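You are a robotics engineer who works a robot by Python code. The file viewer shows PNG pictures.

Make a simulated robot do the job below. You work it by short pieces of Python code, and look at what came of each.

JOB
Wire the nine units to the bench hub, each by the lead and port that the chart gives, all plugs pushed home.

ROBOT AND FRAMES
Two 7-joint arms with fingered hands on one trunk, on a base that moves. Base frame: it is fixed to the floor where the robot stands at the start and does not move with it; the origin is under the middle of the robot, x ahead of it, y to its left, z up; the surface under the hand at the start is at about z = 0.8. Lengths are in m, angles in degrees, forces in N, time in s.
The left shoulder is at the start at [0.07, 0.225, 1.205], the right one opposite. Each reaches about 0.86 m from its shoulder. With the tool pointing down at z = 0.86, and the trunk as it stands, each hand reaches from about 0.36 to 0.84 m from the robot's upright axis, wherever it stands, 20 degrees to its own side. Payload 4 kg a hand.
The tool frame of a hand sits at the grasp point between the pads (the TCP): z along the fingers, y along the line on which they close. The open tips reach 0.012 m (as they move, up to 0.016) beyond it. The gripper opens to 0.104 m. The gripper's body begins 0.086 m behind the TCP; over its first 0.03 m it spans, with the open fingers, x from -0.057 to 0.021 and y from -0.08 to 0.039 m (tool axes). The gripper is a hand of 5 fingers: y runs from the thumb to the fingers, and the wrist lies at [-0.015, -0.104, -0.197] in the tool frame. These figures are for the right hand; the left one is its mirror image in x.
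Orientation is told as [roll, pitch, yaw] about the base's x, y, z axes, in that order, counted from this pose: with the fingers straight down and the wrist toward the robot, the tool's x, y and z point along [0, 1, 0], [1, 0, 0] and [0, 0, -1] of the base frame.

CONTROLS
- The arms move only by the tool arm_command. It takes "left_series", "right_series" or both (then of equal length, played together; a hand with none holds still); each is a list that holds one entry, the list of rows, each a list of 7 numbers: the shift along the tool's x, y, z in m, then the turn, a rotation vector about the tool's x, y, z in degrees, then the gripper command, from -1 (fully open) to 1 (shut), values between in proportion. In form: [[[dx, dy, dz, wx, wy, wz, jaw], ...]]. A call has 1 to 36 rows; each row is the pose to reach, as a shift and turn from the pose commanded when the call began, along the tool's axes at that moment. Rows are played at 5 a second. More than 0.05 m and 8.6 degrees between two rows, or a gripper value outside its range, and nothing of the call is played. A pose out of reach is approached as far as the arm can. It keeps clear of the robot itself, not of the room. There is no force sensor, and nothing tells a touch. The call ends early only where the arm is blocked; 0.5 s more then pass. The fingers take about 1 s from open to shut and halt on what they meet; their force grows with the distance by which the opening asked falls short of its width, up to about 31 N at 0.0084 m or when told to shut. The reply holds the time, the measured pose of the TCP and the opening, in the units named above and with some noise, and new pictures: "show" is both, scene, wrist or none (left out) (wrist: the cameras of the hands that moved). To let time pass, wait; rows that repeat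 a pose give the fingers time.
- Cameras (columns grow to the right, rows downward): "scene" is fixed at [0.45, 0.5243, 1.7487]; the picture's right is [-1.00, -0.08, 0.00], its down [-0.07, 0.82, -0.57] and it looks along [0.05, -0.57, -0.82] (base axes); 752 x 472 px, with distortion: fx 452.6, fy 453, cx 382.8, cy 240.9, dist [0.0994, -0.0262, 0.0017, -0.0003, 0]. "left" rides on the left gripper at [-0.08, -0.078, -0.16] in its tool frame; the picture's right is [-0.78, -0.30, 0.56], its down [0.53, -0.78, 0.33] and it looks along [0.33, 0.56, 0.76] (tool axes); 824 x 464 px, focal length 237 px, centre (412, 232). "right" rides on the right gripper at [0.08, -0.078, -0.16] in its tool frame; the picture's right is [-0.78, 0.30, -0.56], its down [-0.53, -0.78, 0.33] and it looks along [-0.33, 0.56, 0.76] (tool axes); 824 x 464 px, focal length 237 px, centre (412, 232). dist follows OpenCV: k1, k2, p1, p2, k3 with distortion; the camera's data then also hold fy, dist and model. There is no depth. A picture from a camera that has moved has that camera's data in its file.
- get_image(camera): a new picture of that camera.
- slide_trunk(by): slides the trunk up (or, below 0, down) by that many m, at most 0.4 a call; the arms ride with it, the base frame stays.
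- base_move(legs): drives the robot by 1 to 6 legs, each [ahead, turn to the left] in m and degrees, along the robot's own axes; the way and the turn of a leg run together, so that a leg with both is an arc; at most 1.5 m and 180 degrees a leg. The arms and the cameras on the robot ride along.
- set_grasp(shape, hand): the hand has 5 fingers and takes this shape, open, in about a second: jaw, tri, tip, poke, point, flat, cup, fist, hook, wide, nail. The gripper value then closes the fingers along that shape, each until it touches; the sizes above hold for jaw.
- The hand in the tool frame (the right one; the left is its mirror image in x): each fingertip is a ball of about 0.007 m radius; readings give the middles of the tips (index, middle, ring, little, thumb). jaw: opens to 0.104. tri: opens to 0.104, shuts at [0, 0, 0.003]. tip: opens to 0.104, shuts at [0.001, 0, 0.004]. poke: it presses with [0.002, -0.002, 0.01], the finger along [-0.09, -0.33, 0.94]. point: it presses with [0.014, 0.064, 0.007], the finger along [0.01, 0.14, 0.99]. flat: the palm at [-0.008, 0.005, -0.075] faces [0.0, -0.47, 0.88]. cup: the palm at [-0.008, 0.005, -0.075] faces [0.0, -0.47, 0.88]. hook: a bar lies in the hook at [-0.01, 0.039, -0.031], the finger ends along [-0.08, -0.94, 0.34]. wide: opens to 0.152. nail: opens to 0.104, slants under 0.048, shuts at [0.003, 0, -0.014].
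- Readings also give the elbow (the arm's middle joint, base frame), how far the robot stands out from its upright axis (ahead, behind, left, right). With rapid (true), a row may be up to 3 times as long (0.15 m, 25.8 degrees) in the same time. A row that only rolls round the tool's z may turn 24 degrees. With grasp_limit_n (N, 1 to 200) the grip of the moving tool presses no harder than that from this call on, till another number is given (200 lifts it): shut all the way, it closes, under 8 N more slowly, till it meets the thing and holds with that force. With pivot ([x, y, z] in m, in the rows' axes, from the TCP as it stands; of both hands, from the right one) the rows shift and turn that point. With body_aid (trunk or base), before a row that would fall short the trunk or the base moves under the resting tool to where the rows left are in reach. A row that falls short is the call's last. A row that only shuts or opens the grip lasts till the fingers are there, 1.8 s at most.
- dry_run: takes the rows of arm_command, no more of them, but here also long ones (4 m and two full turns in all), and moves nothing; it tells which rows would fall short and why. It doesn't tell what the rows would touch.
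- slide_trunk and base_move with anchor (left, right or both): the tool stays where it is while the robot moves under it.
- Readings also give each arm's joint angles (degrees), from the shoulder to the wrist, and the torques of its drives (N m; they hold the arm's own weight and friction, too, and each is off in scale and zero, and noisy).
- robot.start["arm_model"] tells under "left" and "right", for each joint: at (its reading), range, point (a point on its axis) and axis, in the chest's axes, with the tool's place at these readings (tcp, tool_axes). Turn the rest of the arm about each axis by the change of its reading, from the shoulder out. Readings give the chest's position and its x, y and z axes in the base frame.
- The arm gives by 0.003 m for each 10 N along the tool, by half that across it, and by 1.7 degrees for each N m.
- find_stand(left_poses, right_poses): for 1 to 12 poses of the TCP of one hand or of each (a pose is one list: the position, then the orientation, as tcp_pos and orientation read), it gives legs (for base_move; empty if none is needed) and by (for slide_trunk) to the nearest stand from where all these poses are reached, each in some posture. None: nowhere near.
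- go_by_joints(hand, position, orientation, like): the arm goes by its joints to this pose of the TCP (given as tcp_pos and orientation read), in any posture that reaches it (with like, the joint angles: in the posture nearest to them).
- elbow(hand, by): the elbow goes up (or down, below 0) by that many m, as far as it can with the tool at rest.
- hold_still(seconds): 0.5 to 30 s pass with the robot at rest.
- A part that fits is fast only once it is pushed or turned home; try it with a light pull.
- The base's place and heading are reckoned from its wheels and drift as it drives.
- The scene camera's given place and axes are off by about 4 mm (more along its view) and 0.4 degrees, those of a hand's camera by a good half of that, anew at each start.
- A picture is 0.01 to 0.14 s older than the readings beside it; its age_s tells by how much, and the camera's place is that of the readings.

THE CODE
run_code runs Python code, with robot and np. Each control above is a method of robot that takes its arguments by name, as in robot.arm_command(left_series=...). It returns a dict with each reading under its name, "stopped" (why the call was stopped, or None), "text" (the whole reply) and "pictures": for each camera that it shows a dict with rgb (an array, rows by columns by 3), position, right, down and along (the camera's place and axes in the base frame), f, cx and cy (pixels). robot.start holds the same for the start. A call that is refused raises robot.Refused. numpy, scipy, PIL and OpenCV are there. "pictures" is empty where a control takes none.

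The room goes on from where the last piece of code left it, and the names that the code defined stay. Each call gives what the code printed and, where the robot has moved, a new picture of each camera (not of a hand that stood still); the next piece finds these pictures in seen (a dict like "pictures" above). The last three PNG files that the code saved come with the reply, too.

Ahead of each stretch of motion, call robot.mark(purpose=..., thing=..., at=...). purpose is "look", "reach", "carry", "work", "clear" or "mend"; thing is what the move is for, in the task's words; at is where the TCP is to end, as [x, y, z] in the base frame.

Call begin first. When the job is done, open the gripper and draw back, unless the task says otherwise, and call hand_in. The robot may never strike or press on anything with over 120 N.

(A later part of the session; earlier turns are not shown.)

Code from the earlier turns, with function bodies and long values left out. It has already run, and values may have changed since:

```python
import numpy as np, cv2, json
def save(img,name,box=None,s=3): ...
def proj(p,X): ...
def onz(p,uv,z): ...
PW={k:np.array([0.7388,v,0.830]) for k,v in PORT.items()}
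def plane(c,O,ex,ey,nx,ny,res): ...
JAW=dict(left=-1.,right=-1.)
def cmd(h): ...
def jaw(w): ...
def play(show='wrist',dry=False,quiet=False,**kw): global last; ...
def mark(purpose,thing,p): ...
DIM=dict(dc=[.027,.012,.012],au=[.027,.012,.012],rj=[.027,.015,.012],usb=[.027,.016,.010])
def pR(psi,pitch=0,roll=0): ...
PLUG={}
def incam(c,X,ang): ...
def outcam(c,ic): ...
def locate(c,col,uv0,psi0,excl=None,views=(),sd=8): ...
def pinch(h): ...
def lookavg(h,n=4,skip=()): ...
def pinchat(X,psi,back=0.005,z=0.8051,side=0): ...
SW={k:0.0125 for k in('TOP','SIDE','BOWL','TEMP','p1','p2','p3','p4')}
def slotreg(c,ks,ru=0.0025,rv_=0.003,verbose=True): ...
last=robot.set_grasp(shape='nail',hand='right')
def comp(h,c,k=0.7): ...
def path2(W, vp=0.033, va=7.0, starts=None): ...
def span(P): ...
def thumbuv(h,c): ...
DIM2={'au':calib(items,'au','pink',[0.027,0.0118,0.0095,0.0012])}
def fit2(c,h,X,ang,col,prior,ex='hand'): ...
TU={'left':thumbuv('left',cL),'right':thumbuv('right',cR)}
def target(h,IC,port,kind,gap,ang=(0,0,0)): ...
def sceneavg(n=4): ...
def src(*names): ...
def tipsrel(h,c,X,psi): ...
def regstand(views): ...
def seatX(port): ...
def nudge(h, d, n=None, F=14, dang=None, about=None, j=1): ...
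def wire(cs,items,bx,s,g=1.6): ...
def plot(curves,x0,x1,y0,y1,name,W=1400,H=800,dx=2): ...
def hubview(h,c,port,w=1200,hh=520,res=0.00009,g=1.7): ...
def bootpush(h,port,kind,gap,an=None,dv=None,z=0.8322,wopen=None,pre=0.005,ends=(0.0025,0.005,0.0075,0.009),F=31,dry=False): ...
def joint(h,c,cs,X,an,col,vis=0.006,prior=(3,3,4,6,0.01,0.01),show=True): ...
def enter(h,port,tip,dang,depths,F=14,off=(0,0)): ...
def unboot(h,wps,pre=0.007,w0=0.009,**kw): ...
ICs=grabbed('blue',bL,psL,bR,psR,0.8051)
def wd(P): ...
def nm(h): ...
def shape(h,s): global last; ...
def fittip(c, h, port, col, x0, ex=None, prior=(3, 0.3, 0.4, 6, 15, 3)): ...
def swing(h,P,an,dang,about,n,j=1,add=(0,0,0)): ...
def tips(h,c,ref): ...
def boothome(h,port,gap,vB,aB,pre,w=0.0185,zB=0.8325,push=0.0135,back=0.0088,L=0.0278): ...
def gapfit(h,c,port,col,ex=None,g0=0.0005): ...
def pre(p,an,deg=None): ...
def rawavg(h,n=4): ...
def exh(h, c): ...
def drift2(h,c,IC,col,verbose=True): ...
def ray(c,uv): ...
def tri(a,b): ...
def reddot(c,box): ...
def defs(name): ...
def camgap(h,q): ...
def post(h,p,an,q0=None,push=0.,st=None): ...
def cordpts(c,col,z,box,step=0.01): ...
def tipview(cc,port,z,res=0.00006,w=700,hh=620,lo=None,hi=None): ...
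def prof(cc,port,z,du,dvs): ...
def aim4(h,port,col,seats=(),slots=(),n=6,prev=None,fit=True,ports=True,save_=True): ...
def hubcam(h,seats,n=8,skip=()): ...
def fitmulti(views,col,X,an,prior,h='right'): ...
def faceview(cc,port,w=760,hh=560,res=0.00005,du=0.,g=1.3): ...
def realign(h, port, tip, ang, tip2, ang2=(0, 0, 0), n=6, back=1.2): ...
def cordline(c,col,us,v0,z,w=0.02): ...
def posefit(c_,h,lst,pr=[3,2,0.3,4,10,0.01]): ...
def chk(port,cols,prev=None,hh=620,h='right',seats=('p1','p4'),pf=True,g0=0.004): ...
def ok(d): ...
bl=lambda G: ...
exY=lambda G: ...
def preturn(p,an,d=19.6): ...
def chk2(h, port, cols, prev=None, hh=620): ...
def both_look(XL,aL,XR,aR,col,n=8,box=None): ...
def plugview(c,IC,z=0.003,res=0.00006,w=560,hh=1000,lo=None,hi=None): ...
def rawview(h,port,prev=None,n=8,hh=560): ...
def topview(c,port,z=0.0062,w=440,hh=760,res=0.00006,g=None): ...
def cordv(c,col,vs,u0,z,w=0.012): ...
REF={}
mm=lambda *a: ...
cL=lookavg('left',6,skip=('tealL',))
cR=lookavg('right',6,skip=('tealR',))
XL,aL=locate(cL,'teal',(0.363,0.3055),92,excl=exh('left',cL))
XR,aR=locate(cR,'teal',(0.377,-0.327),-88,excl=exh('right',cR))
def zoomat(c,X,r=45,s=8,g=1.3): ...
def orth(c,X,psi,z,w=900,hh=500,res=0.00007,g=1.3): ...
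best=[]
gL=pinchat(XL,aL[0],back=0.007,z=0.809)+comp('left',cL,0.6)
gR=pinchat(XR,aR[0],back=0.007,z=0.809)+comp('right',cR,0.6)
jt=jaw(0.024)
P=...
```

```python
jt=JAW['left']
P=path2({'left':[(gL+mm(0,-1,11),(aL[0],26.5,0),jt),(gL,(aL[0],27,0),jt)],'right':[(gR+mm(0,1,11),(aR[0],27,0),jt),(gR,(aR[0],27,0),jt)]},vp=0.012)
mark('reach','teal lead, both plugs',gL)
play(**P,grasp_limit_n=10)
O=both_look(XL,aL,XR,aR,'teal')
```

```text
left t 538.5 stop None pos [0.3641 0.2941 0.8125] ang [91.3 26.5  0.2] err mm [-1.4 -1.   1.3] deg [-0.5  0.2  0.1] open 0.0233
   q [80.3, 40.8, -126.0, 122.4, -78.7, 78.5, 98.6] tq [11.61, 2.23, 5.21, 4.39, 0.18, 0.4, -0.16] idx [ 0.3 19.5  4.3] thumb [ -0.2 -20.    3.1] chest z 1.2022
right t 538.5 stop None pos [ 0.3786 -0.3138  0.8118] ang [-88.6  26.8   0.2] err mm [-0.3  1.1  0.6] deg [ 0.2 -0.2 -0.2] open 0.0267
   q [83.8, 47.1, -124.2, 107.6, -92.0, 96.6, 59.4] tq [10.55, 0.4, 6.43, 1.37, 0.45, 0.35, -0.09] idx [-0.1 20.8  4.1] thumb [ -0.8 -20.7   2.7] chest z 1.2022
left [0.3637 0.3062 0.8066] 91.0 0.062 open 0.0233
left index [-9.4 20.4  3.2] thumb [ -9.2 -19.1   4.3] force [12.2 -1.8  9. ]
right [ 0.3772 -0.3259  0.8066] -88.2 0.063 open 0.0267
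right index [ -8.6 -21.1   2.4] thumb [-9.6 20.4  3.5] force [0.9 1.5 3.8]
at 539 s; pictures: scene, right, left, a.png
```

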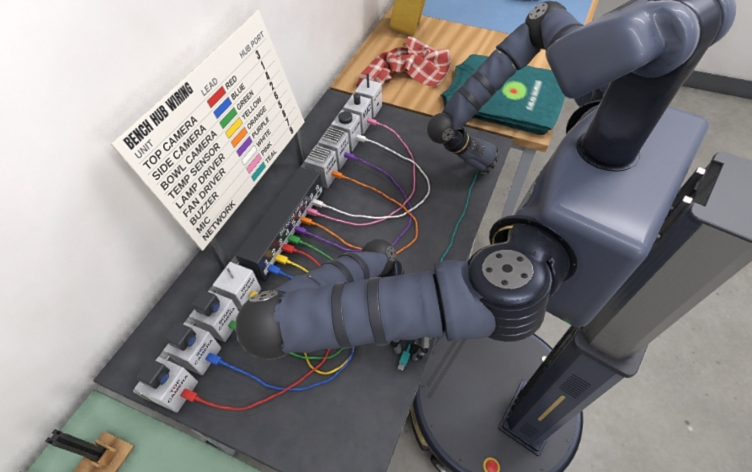

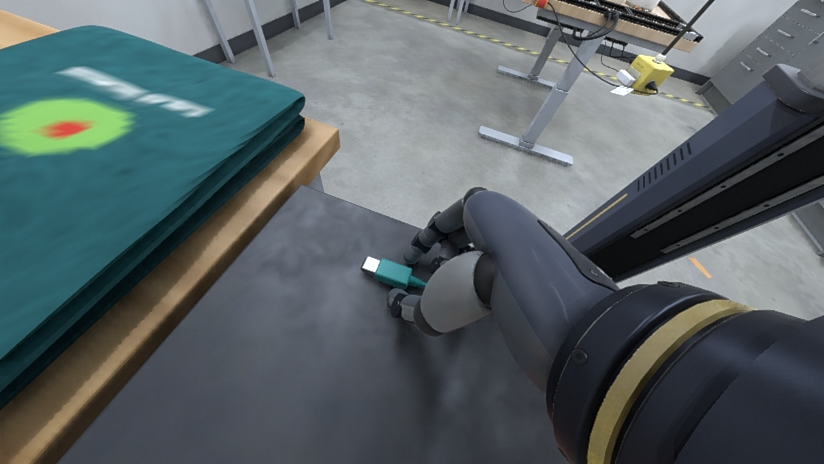

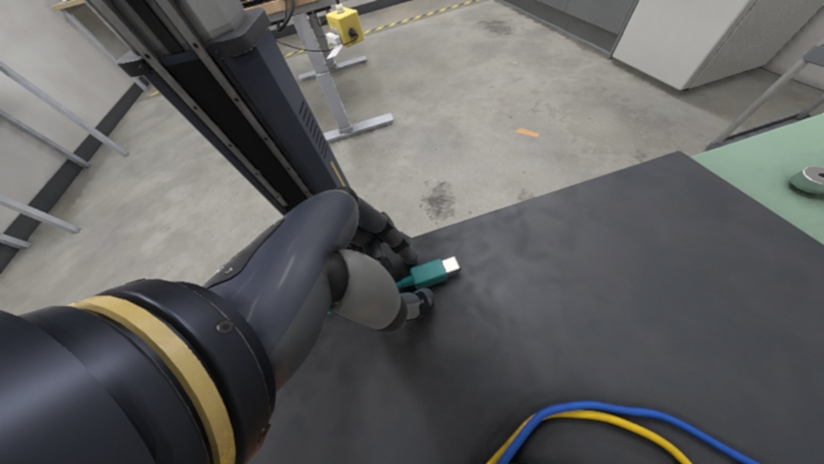

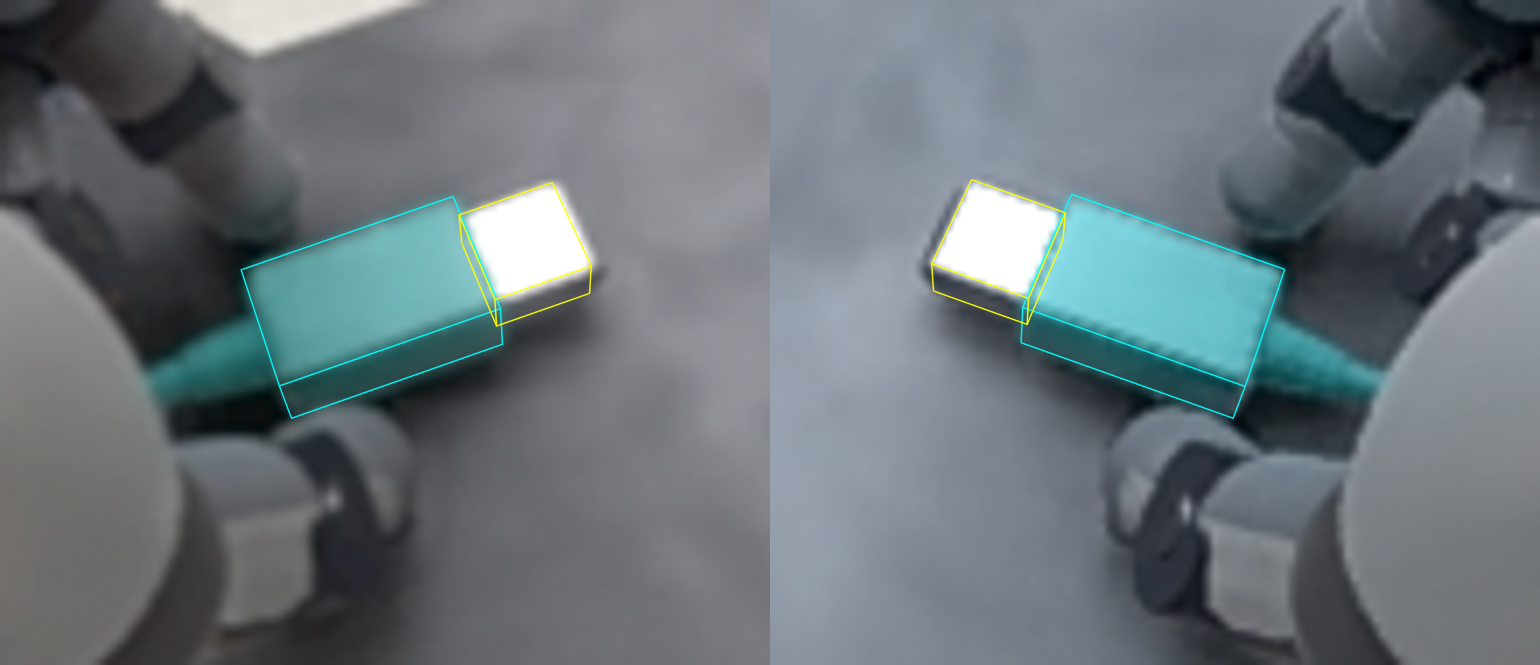

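```python
pl,Rl=cmd('left'); pr_,Rr=cmd('right')
dl=pR(91)@mm(1.6,-0.5,0)+mm(0,0,-1.4); dr=pR(-88.3)@mm(1.5,0.3,0)+mm(0,0,-0.7)
play(left=[(pl+dl,Rl,jt),(pl+dl,Rl,1)],right=[(pr_+dr,Rr,jt),(pr_+dr,Rr,1)],grasp_limit_n=10)
O=both_look(O['left'][1],O['left'][2],O['right'][1],O['right'][2],'teal')
```

```text
left t 539.8 stop None pos [0.3661 0.2948 0.8132] ang [91.2 26.9 -0.1] err mm [ 0.1 -2.   3.4] deg [-0.1 -0.1 -0. ] open 0.009
   q [80.3, 40.7, -126.1, 122.3, -79.0, 78.7, 98.8] tq [10.85, 2.13, 3.93, 4.5, 0.2, 0.15, -0.28] idx [-1.2 11.4  4.6] thumb [ -1.  -14.6   3.3] chest z 1.2021
right t 539.8 stop None pos [ 0.3799 -0.3143  0.813 ] ang [-88.4  27.    0.4] err mm [0.7 2.1 2.5] deg [ 0.  -0.4 -0. ] open 0.0093
   q [83.9, 47.0, -124.1, 107.5, -92.1, 96.7, 59.4] tq [9.18, 0.71, 4.45, 1.59, 0.71, 0.22, -0.15] idx [ 1.4 12.4  3.4] thumb [  0.9 -15.2   3.4] chest z 1.2021
left [0.3666 0.3061 0.8066] 91.0 0.058 open 0.009
left index [-7.6 12.8  2.5] thumb [ -8.3 -13.2   3.6] force [14.3 -2.6 12.8]
right [ 0.3805 -0.3257  0.8066] -88.3 0.067 open 0.0093
right index [ -7.2 -12.8   3.7] thumb [-7.6 14.8  3.6] force [3.7 2.5 7.6]
at 540 s; pictures: scene, right, left, a.png
```

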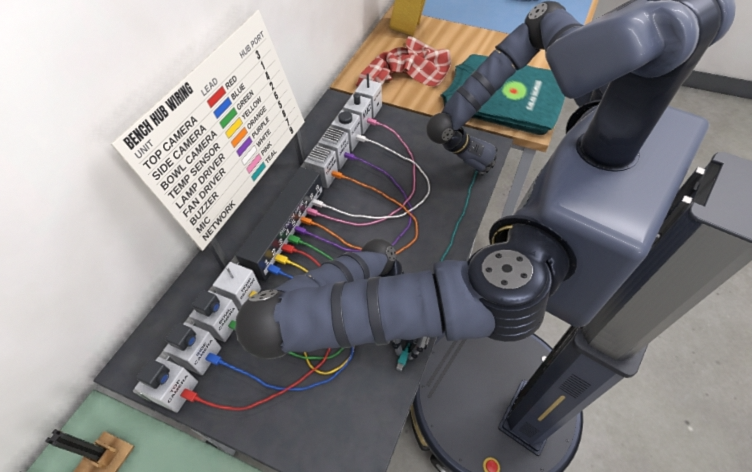

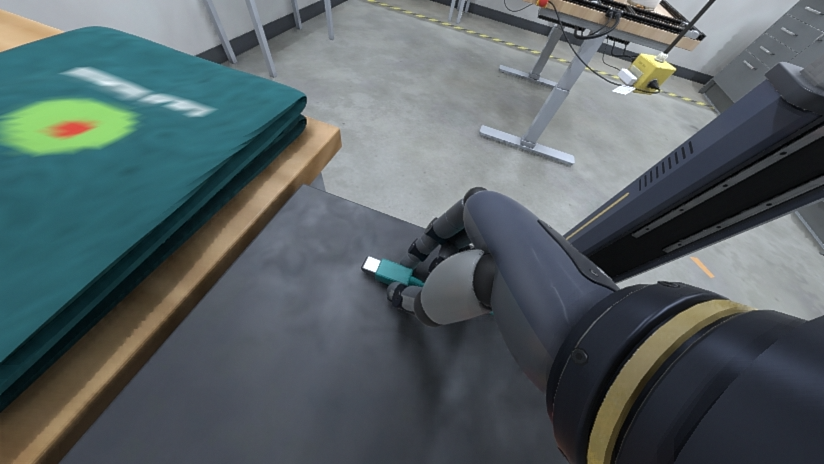

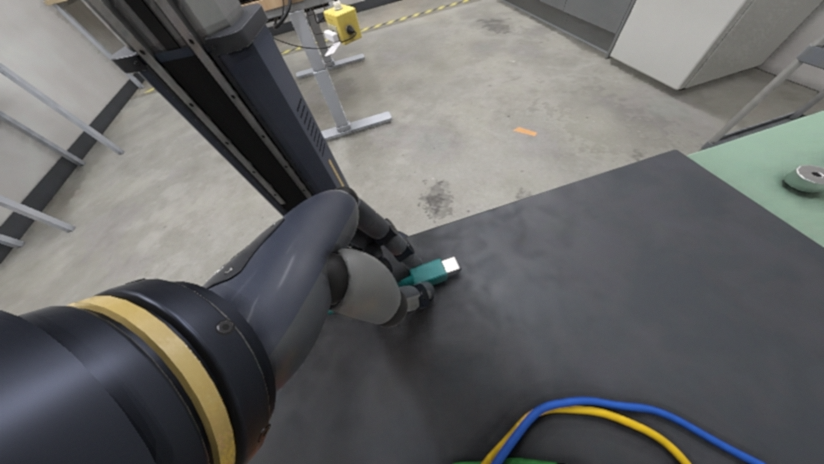

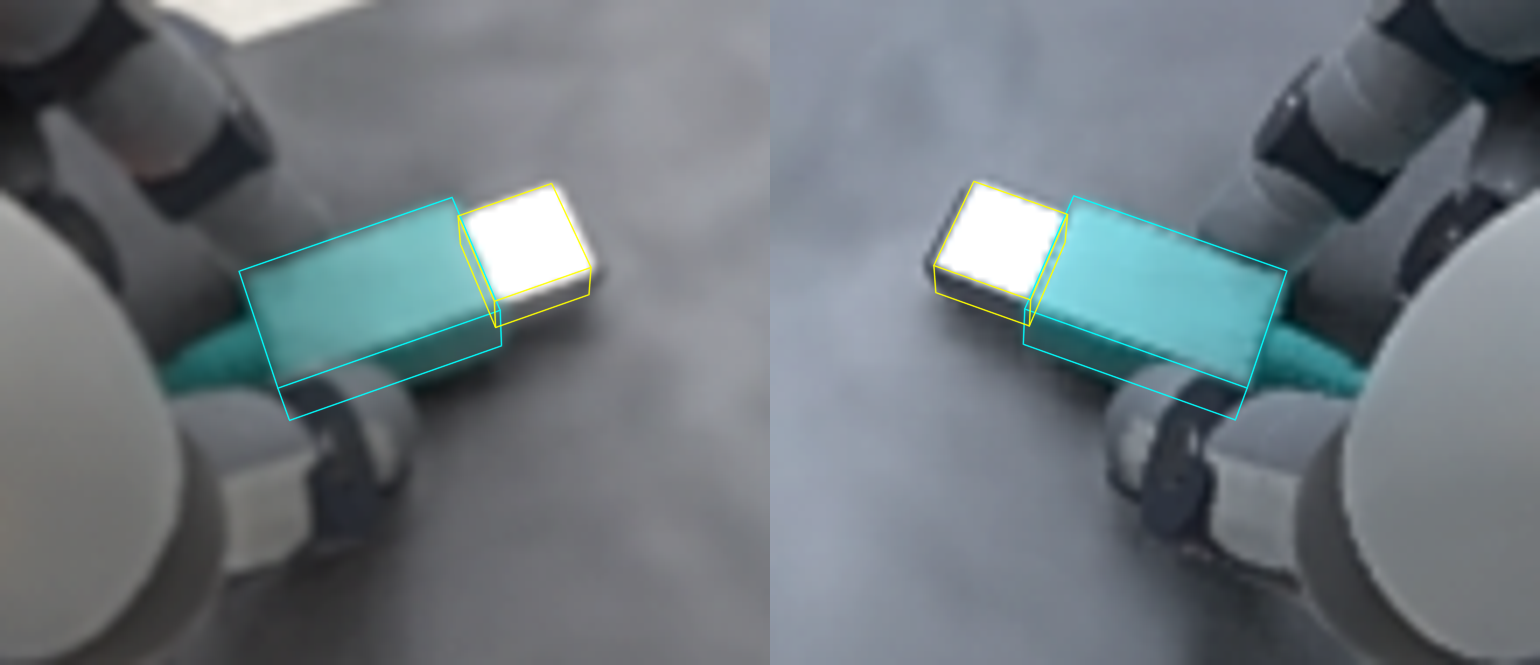

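```python
for h_ in('left','right'):
    print(h_,np.round(np.array(last[h_+'_fingertips'])*1e3,1).tolist())
    ICs[h_]=incam(*O[h_]); REF[h_]=O[h_][0]
PLUG['tealL']['moved']=True; PLUG['tealR']['moved']=True
tL=target('left',ICs['left'],'p9','rj',0.009); tR=target('right',ICs['right'],'NET','rj',0.009); print(tL,tR)
print(pinch('left'),pinch('right'))
print(post('left',tL[0],tL[1]),post('right',tR[0],tR[1]))
cs=sceneavg(4); 
im=plane(cs,[0.56,0.05,0.803],[0,-1,0],[-1,0,0],1300,560,0.0009); save(im,'a.png',s=1)
```

```text
left [[-1.2, 11.4, 4.6], [8.9, -4.1, -49.0], [24.7, -7.4, -57.2], [35.6, -8.1, -62.8], [-1.0, -14.6, 3.3]]
right [[1.4, 12.4, 3.4], [-9.2, -3.0, -48.2], [-24.9, -6.8, -55.8], [-36.3, -8.1, -62.3], [0.9, -15.2, 3.4]]
(array([ 0.69639397, -0.01290328,  0.83505702]), (np.float64(0.22693593641561474), np.float64(26.929485581036204), np.float64(-0.09413679085718588))) (array([ 0.69734711, -0.40666397,  0.83513417]), (np.float64(-0.14852667729713512), np.float64(26.948779576571756), np.float64(0.25997702189988203)))
[0.36591029 0.30008806 0.8076    ] [ 0.3793018  -0.31975481  0.8083    ]
([84, -15, -125, 54, -102, 95, 4], np.float64(0.0), 'marg', 7.7, 'camgap', 0.105, 'elbow z', np.float64(1.158)) ([93, 38, -134, 79, -132, 58, -23], np.float64(0.0), 'marg', 12.8, 'camgap', 0.105, 'elbow z', np.float64(1.204))
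at 540 s; pictures: a.png
```

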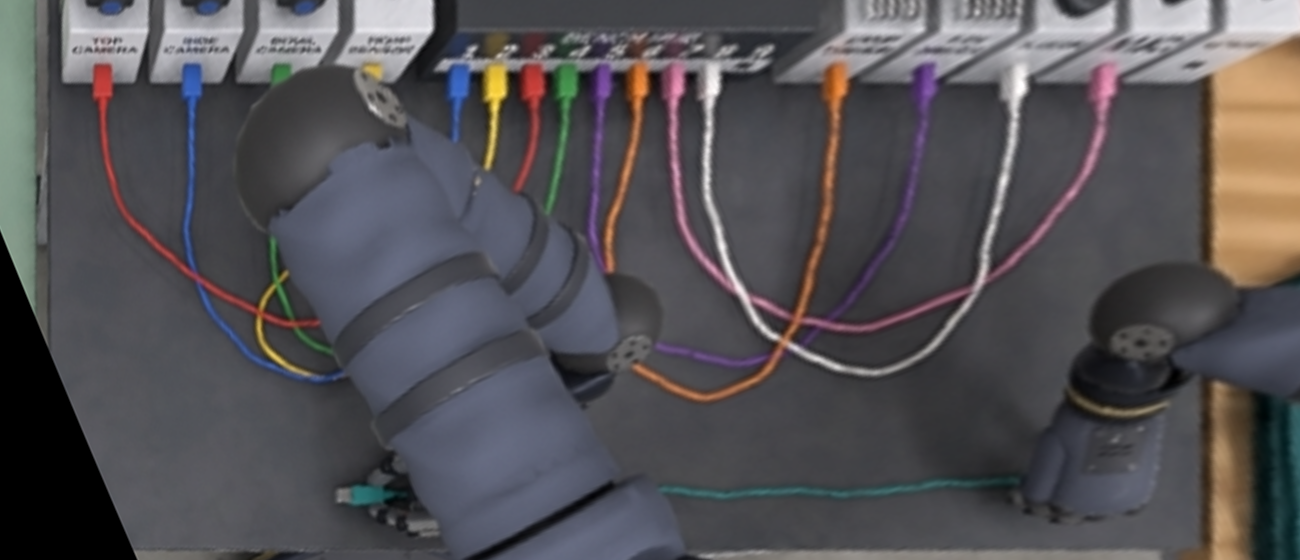

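```python
pl,Rl=cmd('left'); pr_,Rr=cmd('right')
S0={'left':[(pl+mm(0,-0.3,3),Rl,1),(pl+mm(0,-0.8,7),Rl,1)],'right':[(pr_+mm(0,0.3,3),Rr,1),(pr_+mm(0,0.8,7),Rr,1)]}
W={'left':[((0.368,0.289,0.838),(89,27,0),1),((0.40,0.245,0.895),(73,27,0),1),((0.52,0.135,0.93),(35,27,0),1),((0.63,0.025,0.895),(8,27,0),1),((0.676,-0.011,0.848),(1,27,0),1),(tL[0],tL[1],1)],
   'right':[((0.381,-0.316,0.838),(-87,27,0),1),((0.408,-0.32,0.895),(-71,27,0),1),((0.525,-0.36,0.93),(-33,27,0),1),((0.633,-0.395,0.895),(-8,27,0),1),((0.677,-0.405,0.848),(-1,27,0),1),(tR[0],tR[1],1)]}
P=path2(W,vp=0.026,starts={k:v[-1] for k,v in S0.items()})
P={k:S0[k]+P[k] for k in P}
print(span(P)); print(wd(P)); d=play(**P,dry=True)
for px in((385,75),(410,82),(440,82),(365,70),(455,60),(445,95)): print(px,np.round(onz(cs,np.array(px,float),0.83),3))
```

```text
[0.619 0.618 0.612 0.601 0.588 0.574 0.561 0.548 0.537 0.527 0.517 0.507
 0.496 0.484 0.472 0.459 0.446 0.434 0.423 0.412 0.401 0.394 0.394 0.394]
[0.406 0.405 0.397 0.377 0.349 0.318 0.29  0.267 0.247 0.232 0.22  0.211
 0.204 0.198 0.194 0.19  0.187 0.186 0.185 0.183 0.181 0.182 0.185 0.186]
24 rows: every row is in reach
left fingertips at the last pose, as now bent (base frame): [[0.66, -0.222, 0.834], [0.624, -0.226, 0.878], [0.606, -0.223, 0.878], [0.593, -0.22, 0.878], [0.651, -0.246, 0.835]]
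right fingertips at the last pose, as now bent (base frame): [[0.529, -0.618, 0.835], [0.503, -0.593, 0.878], [0.487, -0.584, 0.877], [0.475, -0.579, 0.878], [0.538, -0.592, 0.835]]
(385, 75) [ 0.776 -0.55   0.83 ]
(410, 82) [ 0.687 -0.547  0.83 ]
(440, 82) [ 0.598 -0.584  0.83 ]
(365, 70) [ 0.847 -0.548  0.83 ]
(455, 60) [ 0.591 -0.711  0.83 ]
(445, 95) [ 0.562 -0.529  0.83 ]
at 540 s; pictures: scene
```

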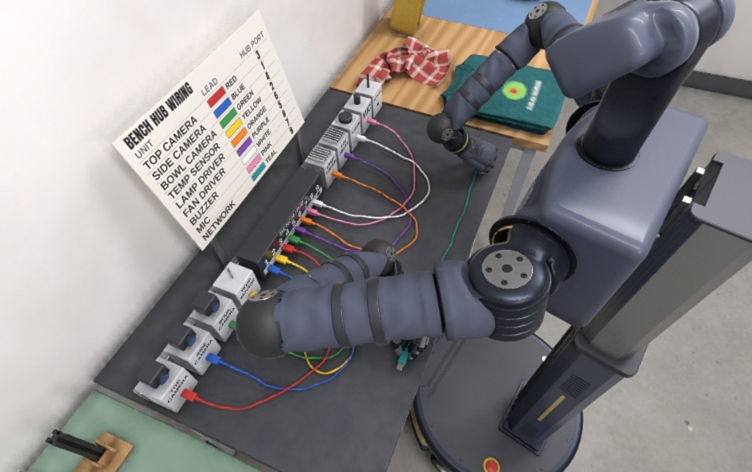

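```python
mark('carry','teal lead, both plugs',tL[0])
play(**S0,grasp_limit_n=11)
ims=[]
for h_ in('left','right'):
    c_=rawavg(h_,6); TU[h_]=thumbuv(h_,c_); drift2(h_,c_,ICs[h_],'teal'); Xp,ap=outcam(c_,ICs[h_]); tipsrel(h_,c_,Xp,ap[0])
    ims+= [plugview(REF[h_],ICs[h_],z=0.0055,w=400,hh=900,res=0.00007),plugview(c_,ICs[h_],z=0.0055,w=400,hh=900,res=0.00007)]
save(np.hstack(ims),'a.png',s=1)
```

```text
left t 540.8 stop None pos [0.3642 0.2951 0.8177] ang [91.2 26.9  0.1] err mm [-1.8 -0.8  0.9] deg [-0.1  0.1 -0. ] open 0.0074
   q [80.9, 41.1, -125.9, 123.1, -78.4, 79.1, 99.0] tq [12.18, 1.9, 5.61, 5.07, 0.47, 0.66, -0.12] idx [-1.4 11.7  5.7] thumb [  1.  -14.6   3.1] chest z 1.202
right t 540.8 stop None pos [ 0.3788 -0.3154  0.8182] ang [-88.5  26.9   0.1] err mm [-0.4  0.2  0.7] deg [ 0.1 -0.1 -0.1] open 0.0109
   q [84.4, 47.4, -124.0, 108.0, -91.6, 97.4, 59.4] tq [11.48, 0.03, 6.97, 1.53, 0.41, 0.63, -0.05] idx [ 1.4 12.4  3.4] thumb [ -0.1 -14.5   3.3] chest z 1.202
   shift [-0.7  0.1  0. ] turn [-1.5  0.  -0. ] [0.3 0.  0. ] 0.073
   shift [-0.3 -0.   0.2] turn [-4.6  7.2 -0. ] [0.5 1.  0. ] 0.067
   shift [-0.3 -0.1  0.2] turn [-4.5  7.1 -1. ] [0.5 1.  0.7] 0.066
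left index [-6.9 13.1  1.7] thumb [-10.1 -13.2   2.9] force [12.1 -1.5  5.7]
   shift [-0.5  0.2  0. ] turn [ 3.1  0.  -0. ] [0.3 0.  0. ] 0.062
   shift [-0.6  1.4  2.5] turn [ 3.9  2.2 -0. ] [0.4 0.8 0. ] 0.06
   shift [-0.5  1.   1.9] turn [ 3.9  2.5 -2.1] [0.4 0.9 0.6] 0.059
right index [ -7.2 -12.8   3.8] thumb [-8.5 14.1  3.2] force [0.2 1.1 1. ]
at 541 s; pictures: scene, right, left, a.png
```

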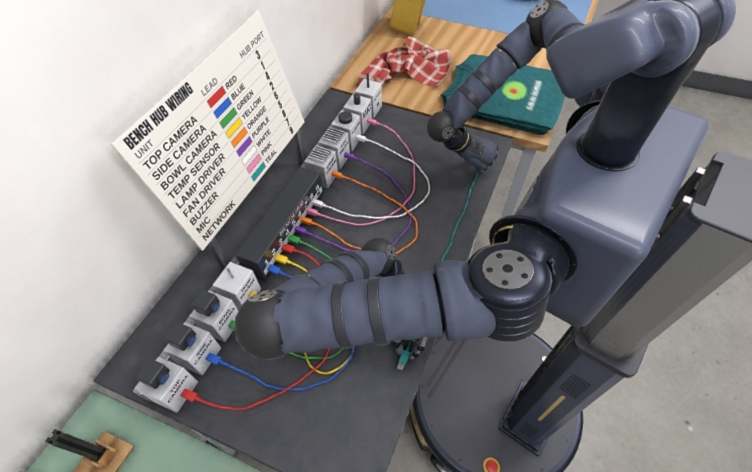

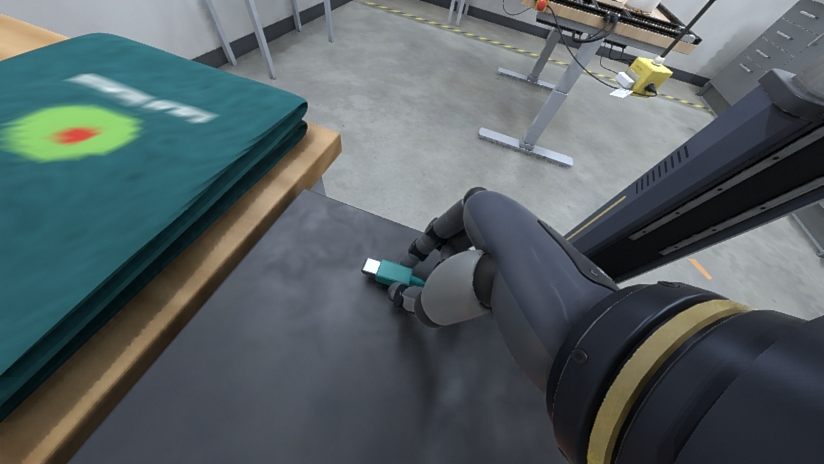

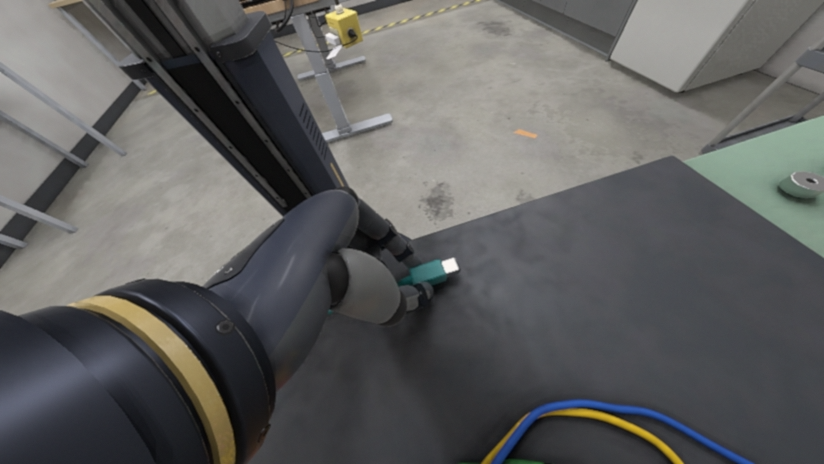

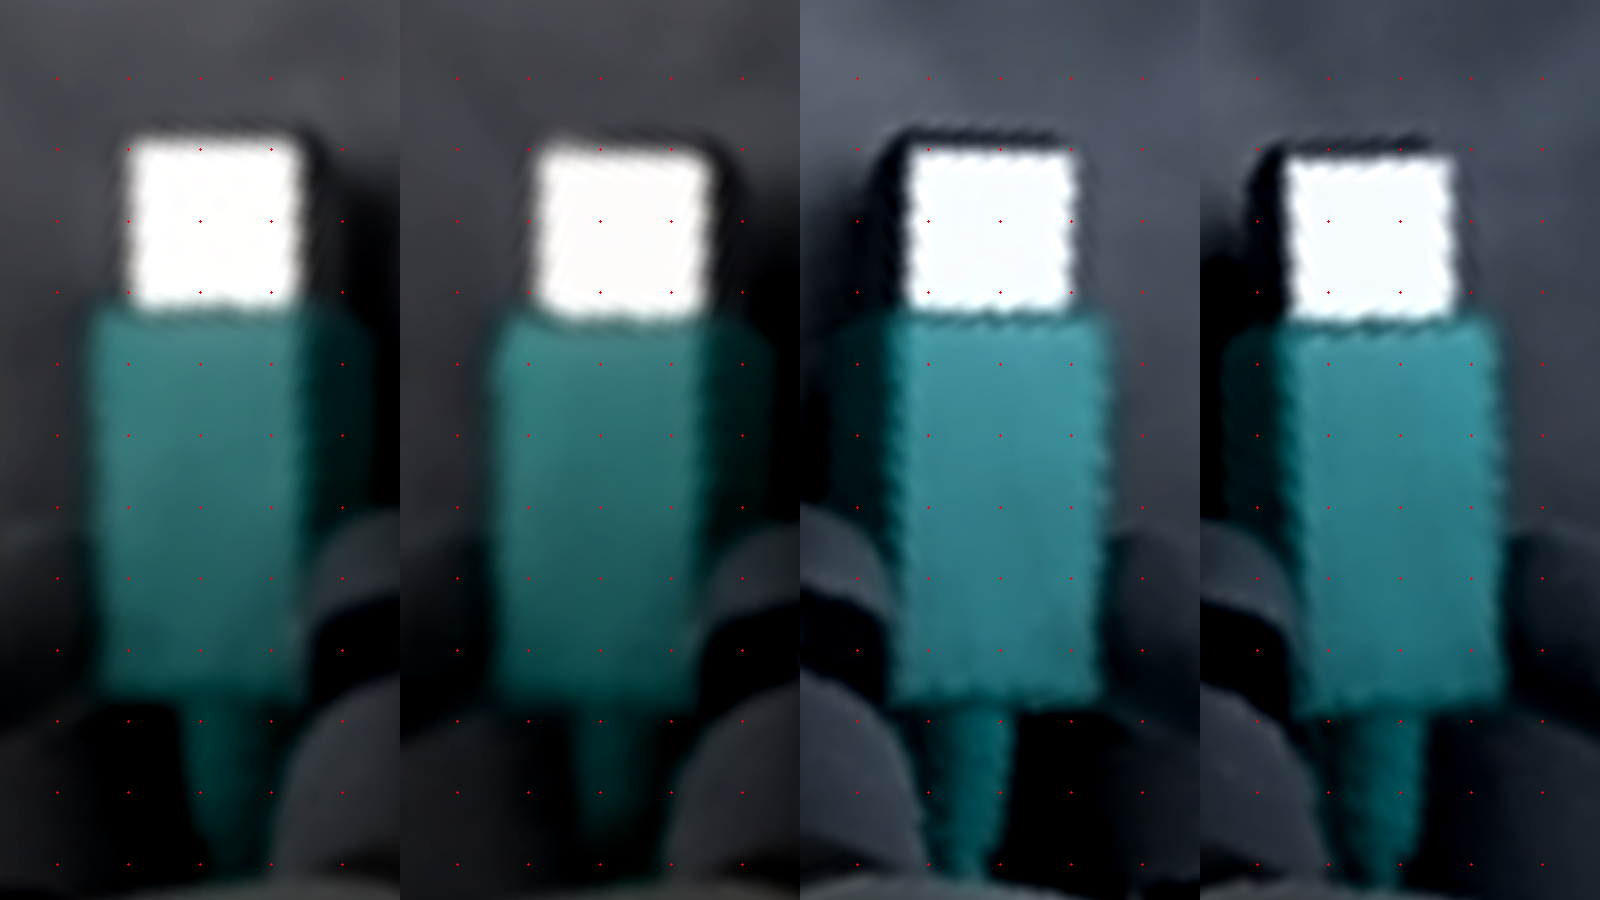

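```python
W['left'][-1]=(tL[0]+mm(-1.5,0,0),(tL[1][0]+1,27,0),1); W['right'][-1]=(tR[0]+mm(-1.5,0,0),(tR[1][0]-2.5,27,0),1)
W['right'][-2]=((0.676,-0.405,0.848),(-3,27,0),1); W['left'][-2]=((0.675,-0.011,0.848),(1.5,27,0),1)
P=path2(W,vp=0.026); d=play(**P,dry=True)
if ok(d):
    play(**P,grasp_limit_n=11)
    TQ0=last
    ims=[]; CC={}
    for h_ in('left','right'):
        c_=rawavg(h_,6); CC[h_]=c_; TU[h_]=thumbuv(h_,c_); drift2(h_,c_,ICs[h_],'teal')
        ims+= [plugview(REF[h_],ICs[h_],z=0.0055,w=400,hh=1000,res=0.00007),plugview(c_,ICs[h_],z=0.0055,w=400,hh=1000,res=0.00007)]
    save(np.hstack(ims),'a.png',s=1)
```

```text
22 rows: every row is in reach
left fingertips at the last pose, as now bent (base frame): [[0.659, -0.221, 0.833], [0.62, -0.224, 0.884], [0.602, -0.222, 0.883], [0.59, -0.218, 0.883], [0.649, -0.246, 0.835]]
right fingertips at the last pose, as now bent (base frame): [[0.527, -0.617, 0.835], [0.499, -0.59, 0.885], [0.484, -0.581, 0.883], [0.472, -0.575, 0.883], [0.535, -0.591, 0.835]]
left t 545.7 stop None pos [ 0.6908 -0.0124  0.8371] ang [ 1.4 26.7 -0.1] err mm [-0.8  0.6 -0.2] deg [-0.1  0.3  0.1] open 0.0082
   q [72.0, -10.5, -101.2, 53.2, -128.8, 107.6, -1.3] tq [19.03, -1.55, 6.02, 2.89, -0.64, 0.81, -0.07] idx [-1.4 11.7  5.7] thumb [ -1.3 -14.2   3.1] chest z 1.2026
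right t 545.7 stop None pos [ 0.6916 -0.4062  0.838 ] ang [-2.6 27.3  0.2] err mm [-0.9  0.3  0.7] deg [ 0.2 -0.3  0. ] open 0.0085
   q [88.4, 41.0, -124.6, 79.1, -135.4, 63.3, -25.2] tq [15.57, -0.09, 8.03, -1.06, -1.14, 0.21, -0.02] idx [ 0.6 11.6  5.8] thumb [  1.2 -14.7   2.9] chest z 1.2026
   shift [-0.   0.2  0. ] turn [ 2.8  0.  -0. ] [0.4 0.  0. ] 0.051
   shift [0.3 0.  0.2] turn [ 0.7  6.6 -0. ] [0.5 0.9 0. ] 0.045
   shift [0.2 0.1 0.1] turn [ 0.9  5.7 -6.1] [0.4 0.8 1.2] 0.04
   shift [-0.2  0.3  0. ] turn [-1.3  0.  -0. ] [0.3 0.  0. ] 0.064
   shift [-0.1  0.4  0.2] turn [-0.1  3.9 -0. ] [0.4 0.8 0. ] 0.063
   shift [-0.1  0.4  0.3] turn [-0.1  4.  -0.9] [0.4 0.8 1. ] 0.062
at 546 s; pictures: scene, right, left, a.png
```

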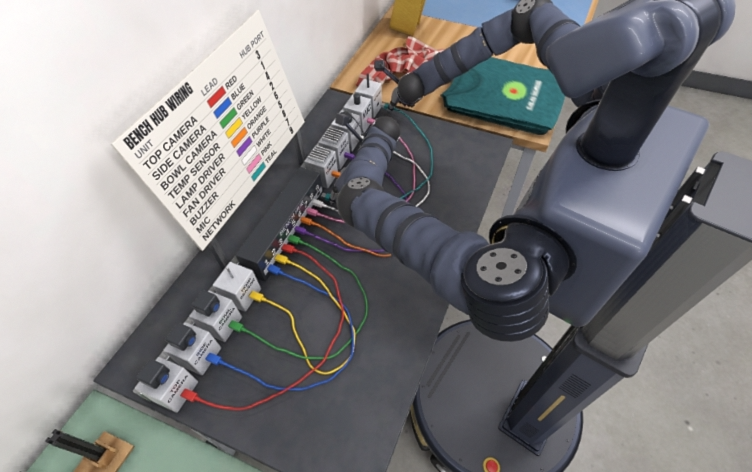

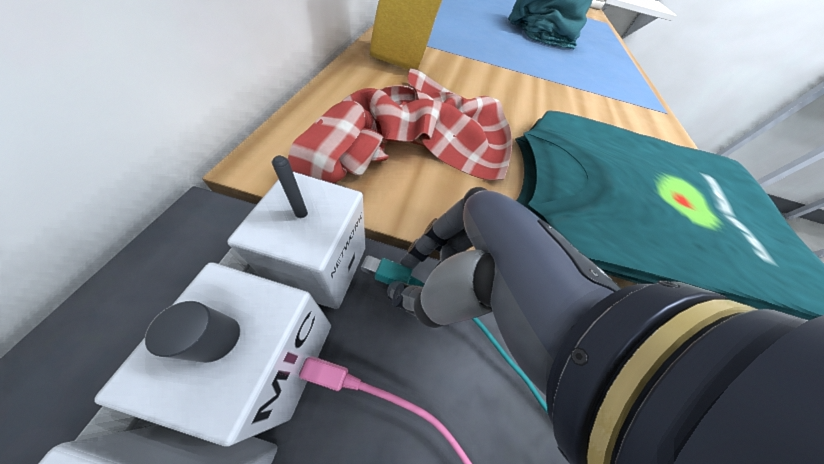

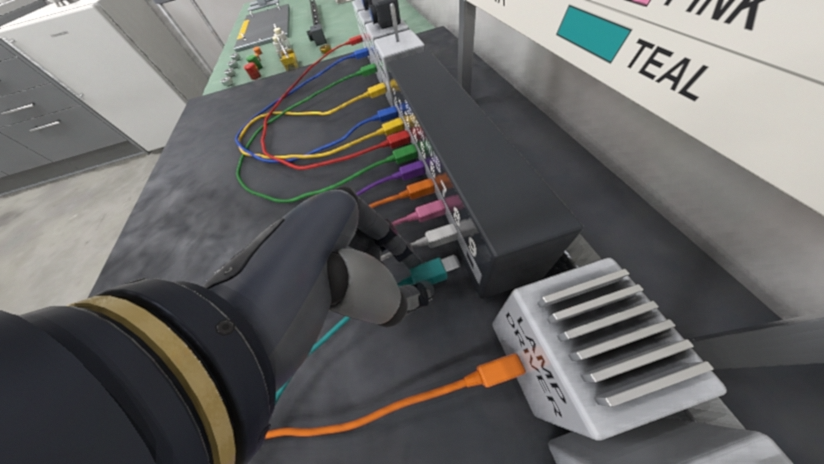

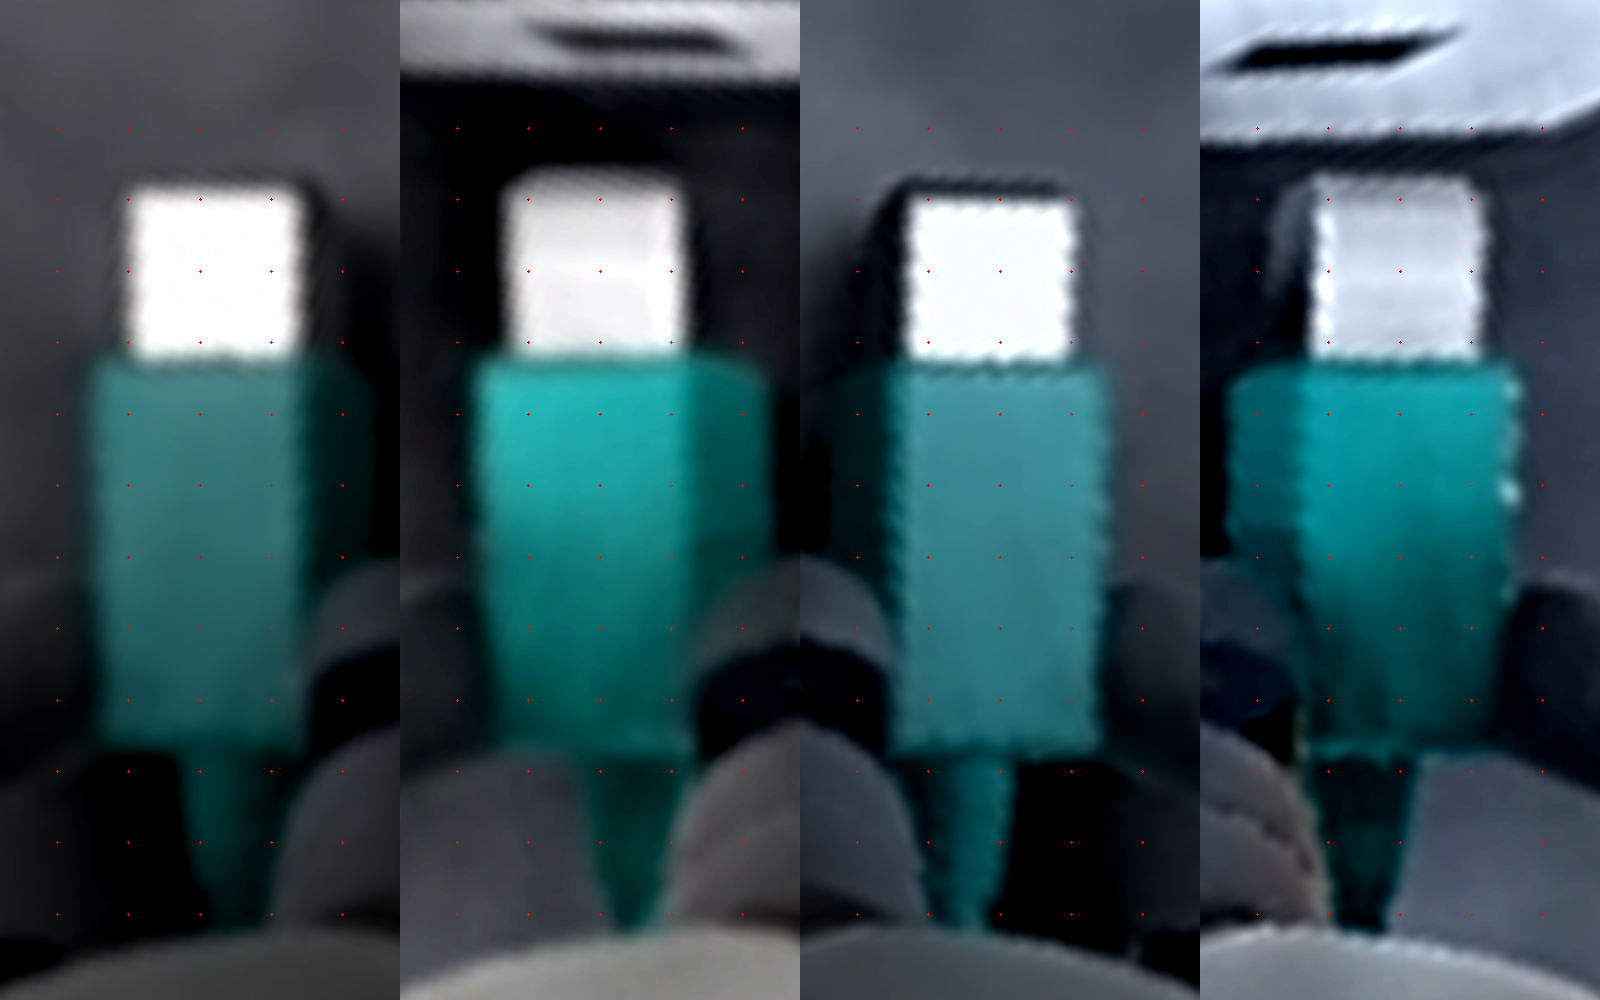

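```python
def rect(c,IC,z,res=0.0001,w=300,hh=640):
    X,an=outcam(c,IC); R=pR(*an); return plane(c,X+R[:,2]*z+R[:,0]*0.004,-R[:,1],-R[:,0],w,hh,res).astype(float),(4+((hh-1)/2-np.arange(hh))*res*1e3),(((w-1)/2-np.arange(w))*res*1e3)
def edgefit(G,xs,ys,x0,dx,yr,sign,trans=True):
    # G[x index,y index]; finds the edge near x0 for y in yr; returns position at y=0 and slope (deg)
    if not trans: G=G.T; xs,ys=ys,xs
    g=np.gradient(cv2.GaussianBlur(G,(0,0),2),axis=0)*sign; sel=abs(xs-x0)<dx; pts=[]
    for j in np.where((ys>yr[0])&(ys<yr[1]))[0]:
        w_=g[sel,j]; w_=np.clip(w_-0.4*w_.max(),0,None); pts.append((ys[j],(w_*xs[sel]).sum()/w_.sum()))
    pts=np.array(pts); k=np.polyfit(pts[:,0],pts[:,1],1); return round(np.polyval(k,np.mean(yr)),2),round(np.degrees(k[0])*(-1 if trans else 1),1)
def edges(c,IC,h):
    im,xs,ys=rect(c,IC,0.0045); Rr=im[...,0]; T=(im[...,1]+im[...,2])/2-im[...,0]; L=im.mean(-1); s=1 if h=='left' else -1
    o=dict(junc=edgefit(Rr,xs,ys,13.5,2.0,(-4,4),-1),juncT=edgefit(T,xs,ys,13.5,2.0,(-5,6) if s>0 else (-6,5),1),front=edgefit(L,xs,ys,25.8,2.5,(-4,4),1),
           tipL=edgefit(Rr,xs,ys,5.8,2.5,(15.5,24),1,False),tipR=edgefit(Rr,xs,ys,-5.8,2.5,(15.5,24),-1,False),far=edgefit(T,xs,ys,8*s,2.5,(0,11.5),s,False),near=edgefit(im[...,1],xs,ys,-7.2*s,2.0,(0,11.5),-s,False))
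    return o
for h_ in('left','right'):
    CC[h_]=rawavg(h_,12)
    for nm_,c_ in(('ref',REF[h_]),('now',CC[h_])): print(h_,nm_,{k:(float(v[0]),float(v[1])) for k,v in edges(c_,ICs[h_],h_).items()})
save(np.hstack([faceview(CC['left'],'p9',hh=700),faceview(CC['right'],'NET',hh=700,g=1.0)]),'a.png',s=1)
```

```text
left ref {'junc': (14.22, 0.6), 'juncT': (13.84, -0.3), 'front': (25.75, 0.1), 'tipL': (5.22, -0.1), 'tipR': (-6.51, -0.4), 'far': (8.04, 0.5), 'near': (-6.74, 1.1)}
left now {'junc': (14.32, 0.3), 'juncT': (13.77, 2.0), 'front': (26.56, -6.6), 'tipL': (6.8, 2.3), 'tipR': (-5.38, 1.6), 'far': (8.79, 3.0), 'near': (-5.9, 0.5)}
right ref {'junc': (13.95, 0.7), 'juncT': (13.91, -0.5), 'front': (25.11, -1.7), 'tipL': (6.0, -1.2), 'tipR': (-5.45, -2.1), 'far': (-8.03, -0.9), 'near': (6.92, -0.4)}
right now {'junc': (14.01, 0.0), 'juncT': (13.54, -0.1), 'front': (26.72, 0.4), 'tipL': (5.6, -3.1), 'tipR': (-6.17, -2.6), 'far': (-8.1, -2.2), 'near': (6.57, -0.7)}
at 546 s; pictures: a.png
```

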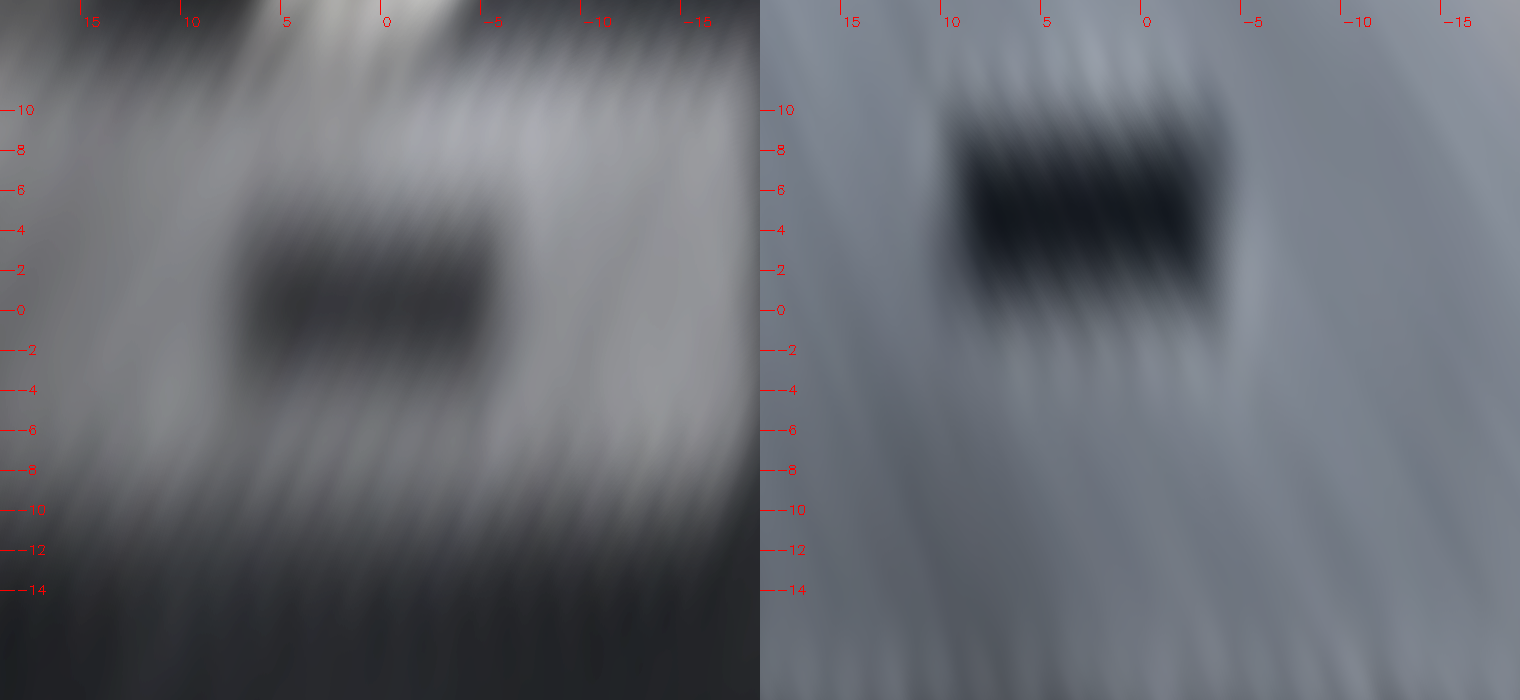

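```python
cL,oL,pvL=aim4('left','p9','teal',seats=['p7','p6','LAMP'],n=10,save_=False)
cR,oR,pvR=aim4('right','NET','teal',seats=['MIC'],n=10,save_=False)
cL2=slotreg(cL,['p9']); cR2=slotreg(cR,['NET'])
save(np.vstack([hubview('left',cL,'p9'),hubview('right',cR,'NET')]),'a.png',s=1)
cs=sceneavg(16)
save(np.hstack([zoomat(cs,PW['p9']-[0.012,0,0],r=22,s=16,g=1.5),zoomat(cs,PW['NET']-[0.012,0,0],r=22,s=16,g=1.1)]),'b.png',s=1)
print(cs['position'])
```

```text
left pred tip [-12.2   1.2  -1.5] [ 1.  -0.3  0.1] ['p9']
left tips [[-44.9, 13.7, 0.3], [-45.6, -12.2, 2.6]] true-cmd [-1.7  0.6 -1.3] open 0.0082 force [0. 0. 0.]
   shift [-0.   0.2  0. ] turn [ 2.8  0.  -0. ] [0.4 0.  0. ] 0.052
   shift [0.3 0.  0.2] turn [ 0.8  6.7 -0. ] [0.5 0.9 0. ] 0.044
   shift [0.2 0.1 0.1] turn [ 1.   5.9 -5.9] [0.4 0.8 1.2] 0.039
   tip [-12.3   2.6  -1.5] [ 3.8 -0.3  0.1]
   tip [-12.1   1.5   1.7] [1.8 6.4 0.1]
right pred tip [-11.1  -3.2  -1.7] [-2.5  0.3 -0.1] ['NET']
right tips [[-43.9, -13.9, -0.6], [-43.5, 12.4, 2.3]] true-cmd [-0.6 -1.9 -1.9] open 0.0085 force [0. 0. 0.]
   shift [-0.2  0.3  0. ] turn [-1.4  0.   0. ] [0.4 0.  0. ] 0.068
   shift [-0.1  0.4  0.2] turn [-0.1  3.7 -0. ] [0.4 0.8 0. ] 0.066
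   shift [-0.1  0.4  0.2] turn [-0.   3.8 -0.8] [0.4 0.9 1. ] 0.066
   tip [-11.3  -3.6  -1.7] [-3.8  0.3 -0.1]
   tip [-11.2  -2.9   0.1] [-2.5  4.  -0.1]
slots {'p9': (np.float64(-0.6), np.float64(-0.0), 51)} -> [-0.6 -0.   0. ]
slots {'NET': (np.float64(-0.3), np.float64(-0.1), 88)} -> [-0.3 -0.1  0. ]
[0.25894572 0.64200568 1.74790021]
at 546 s; pictures: a.png, b.png
```

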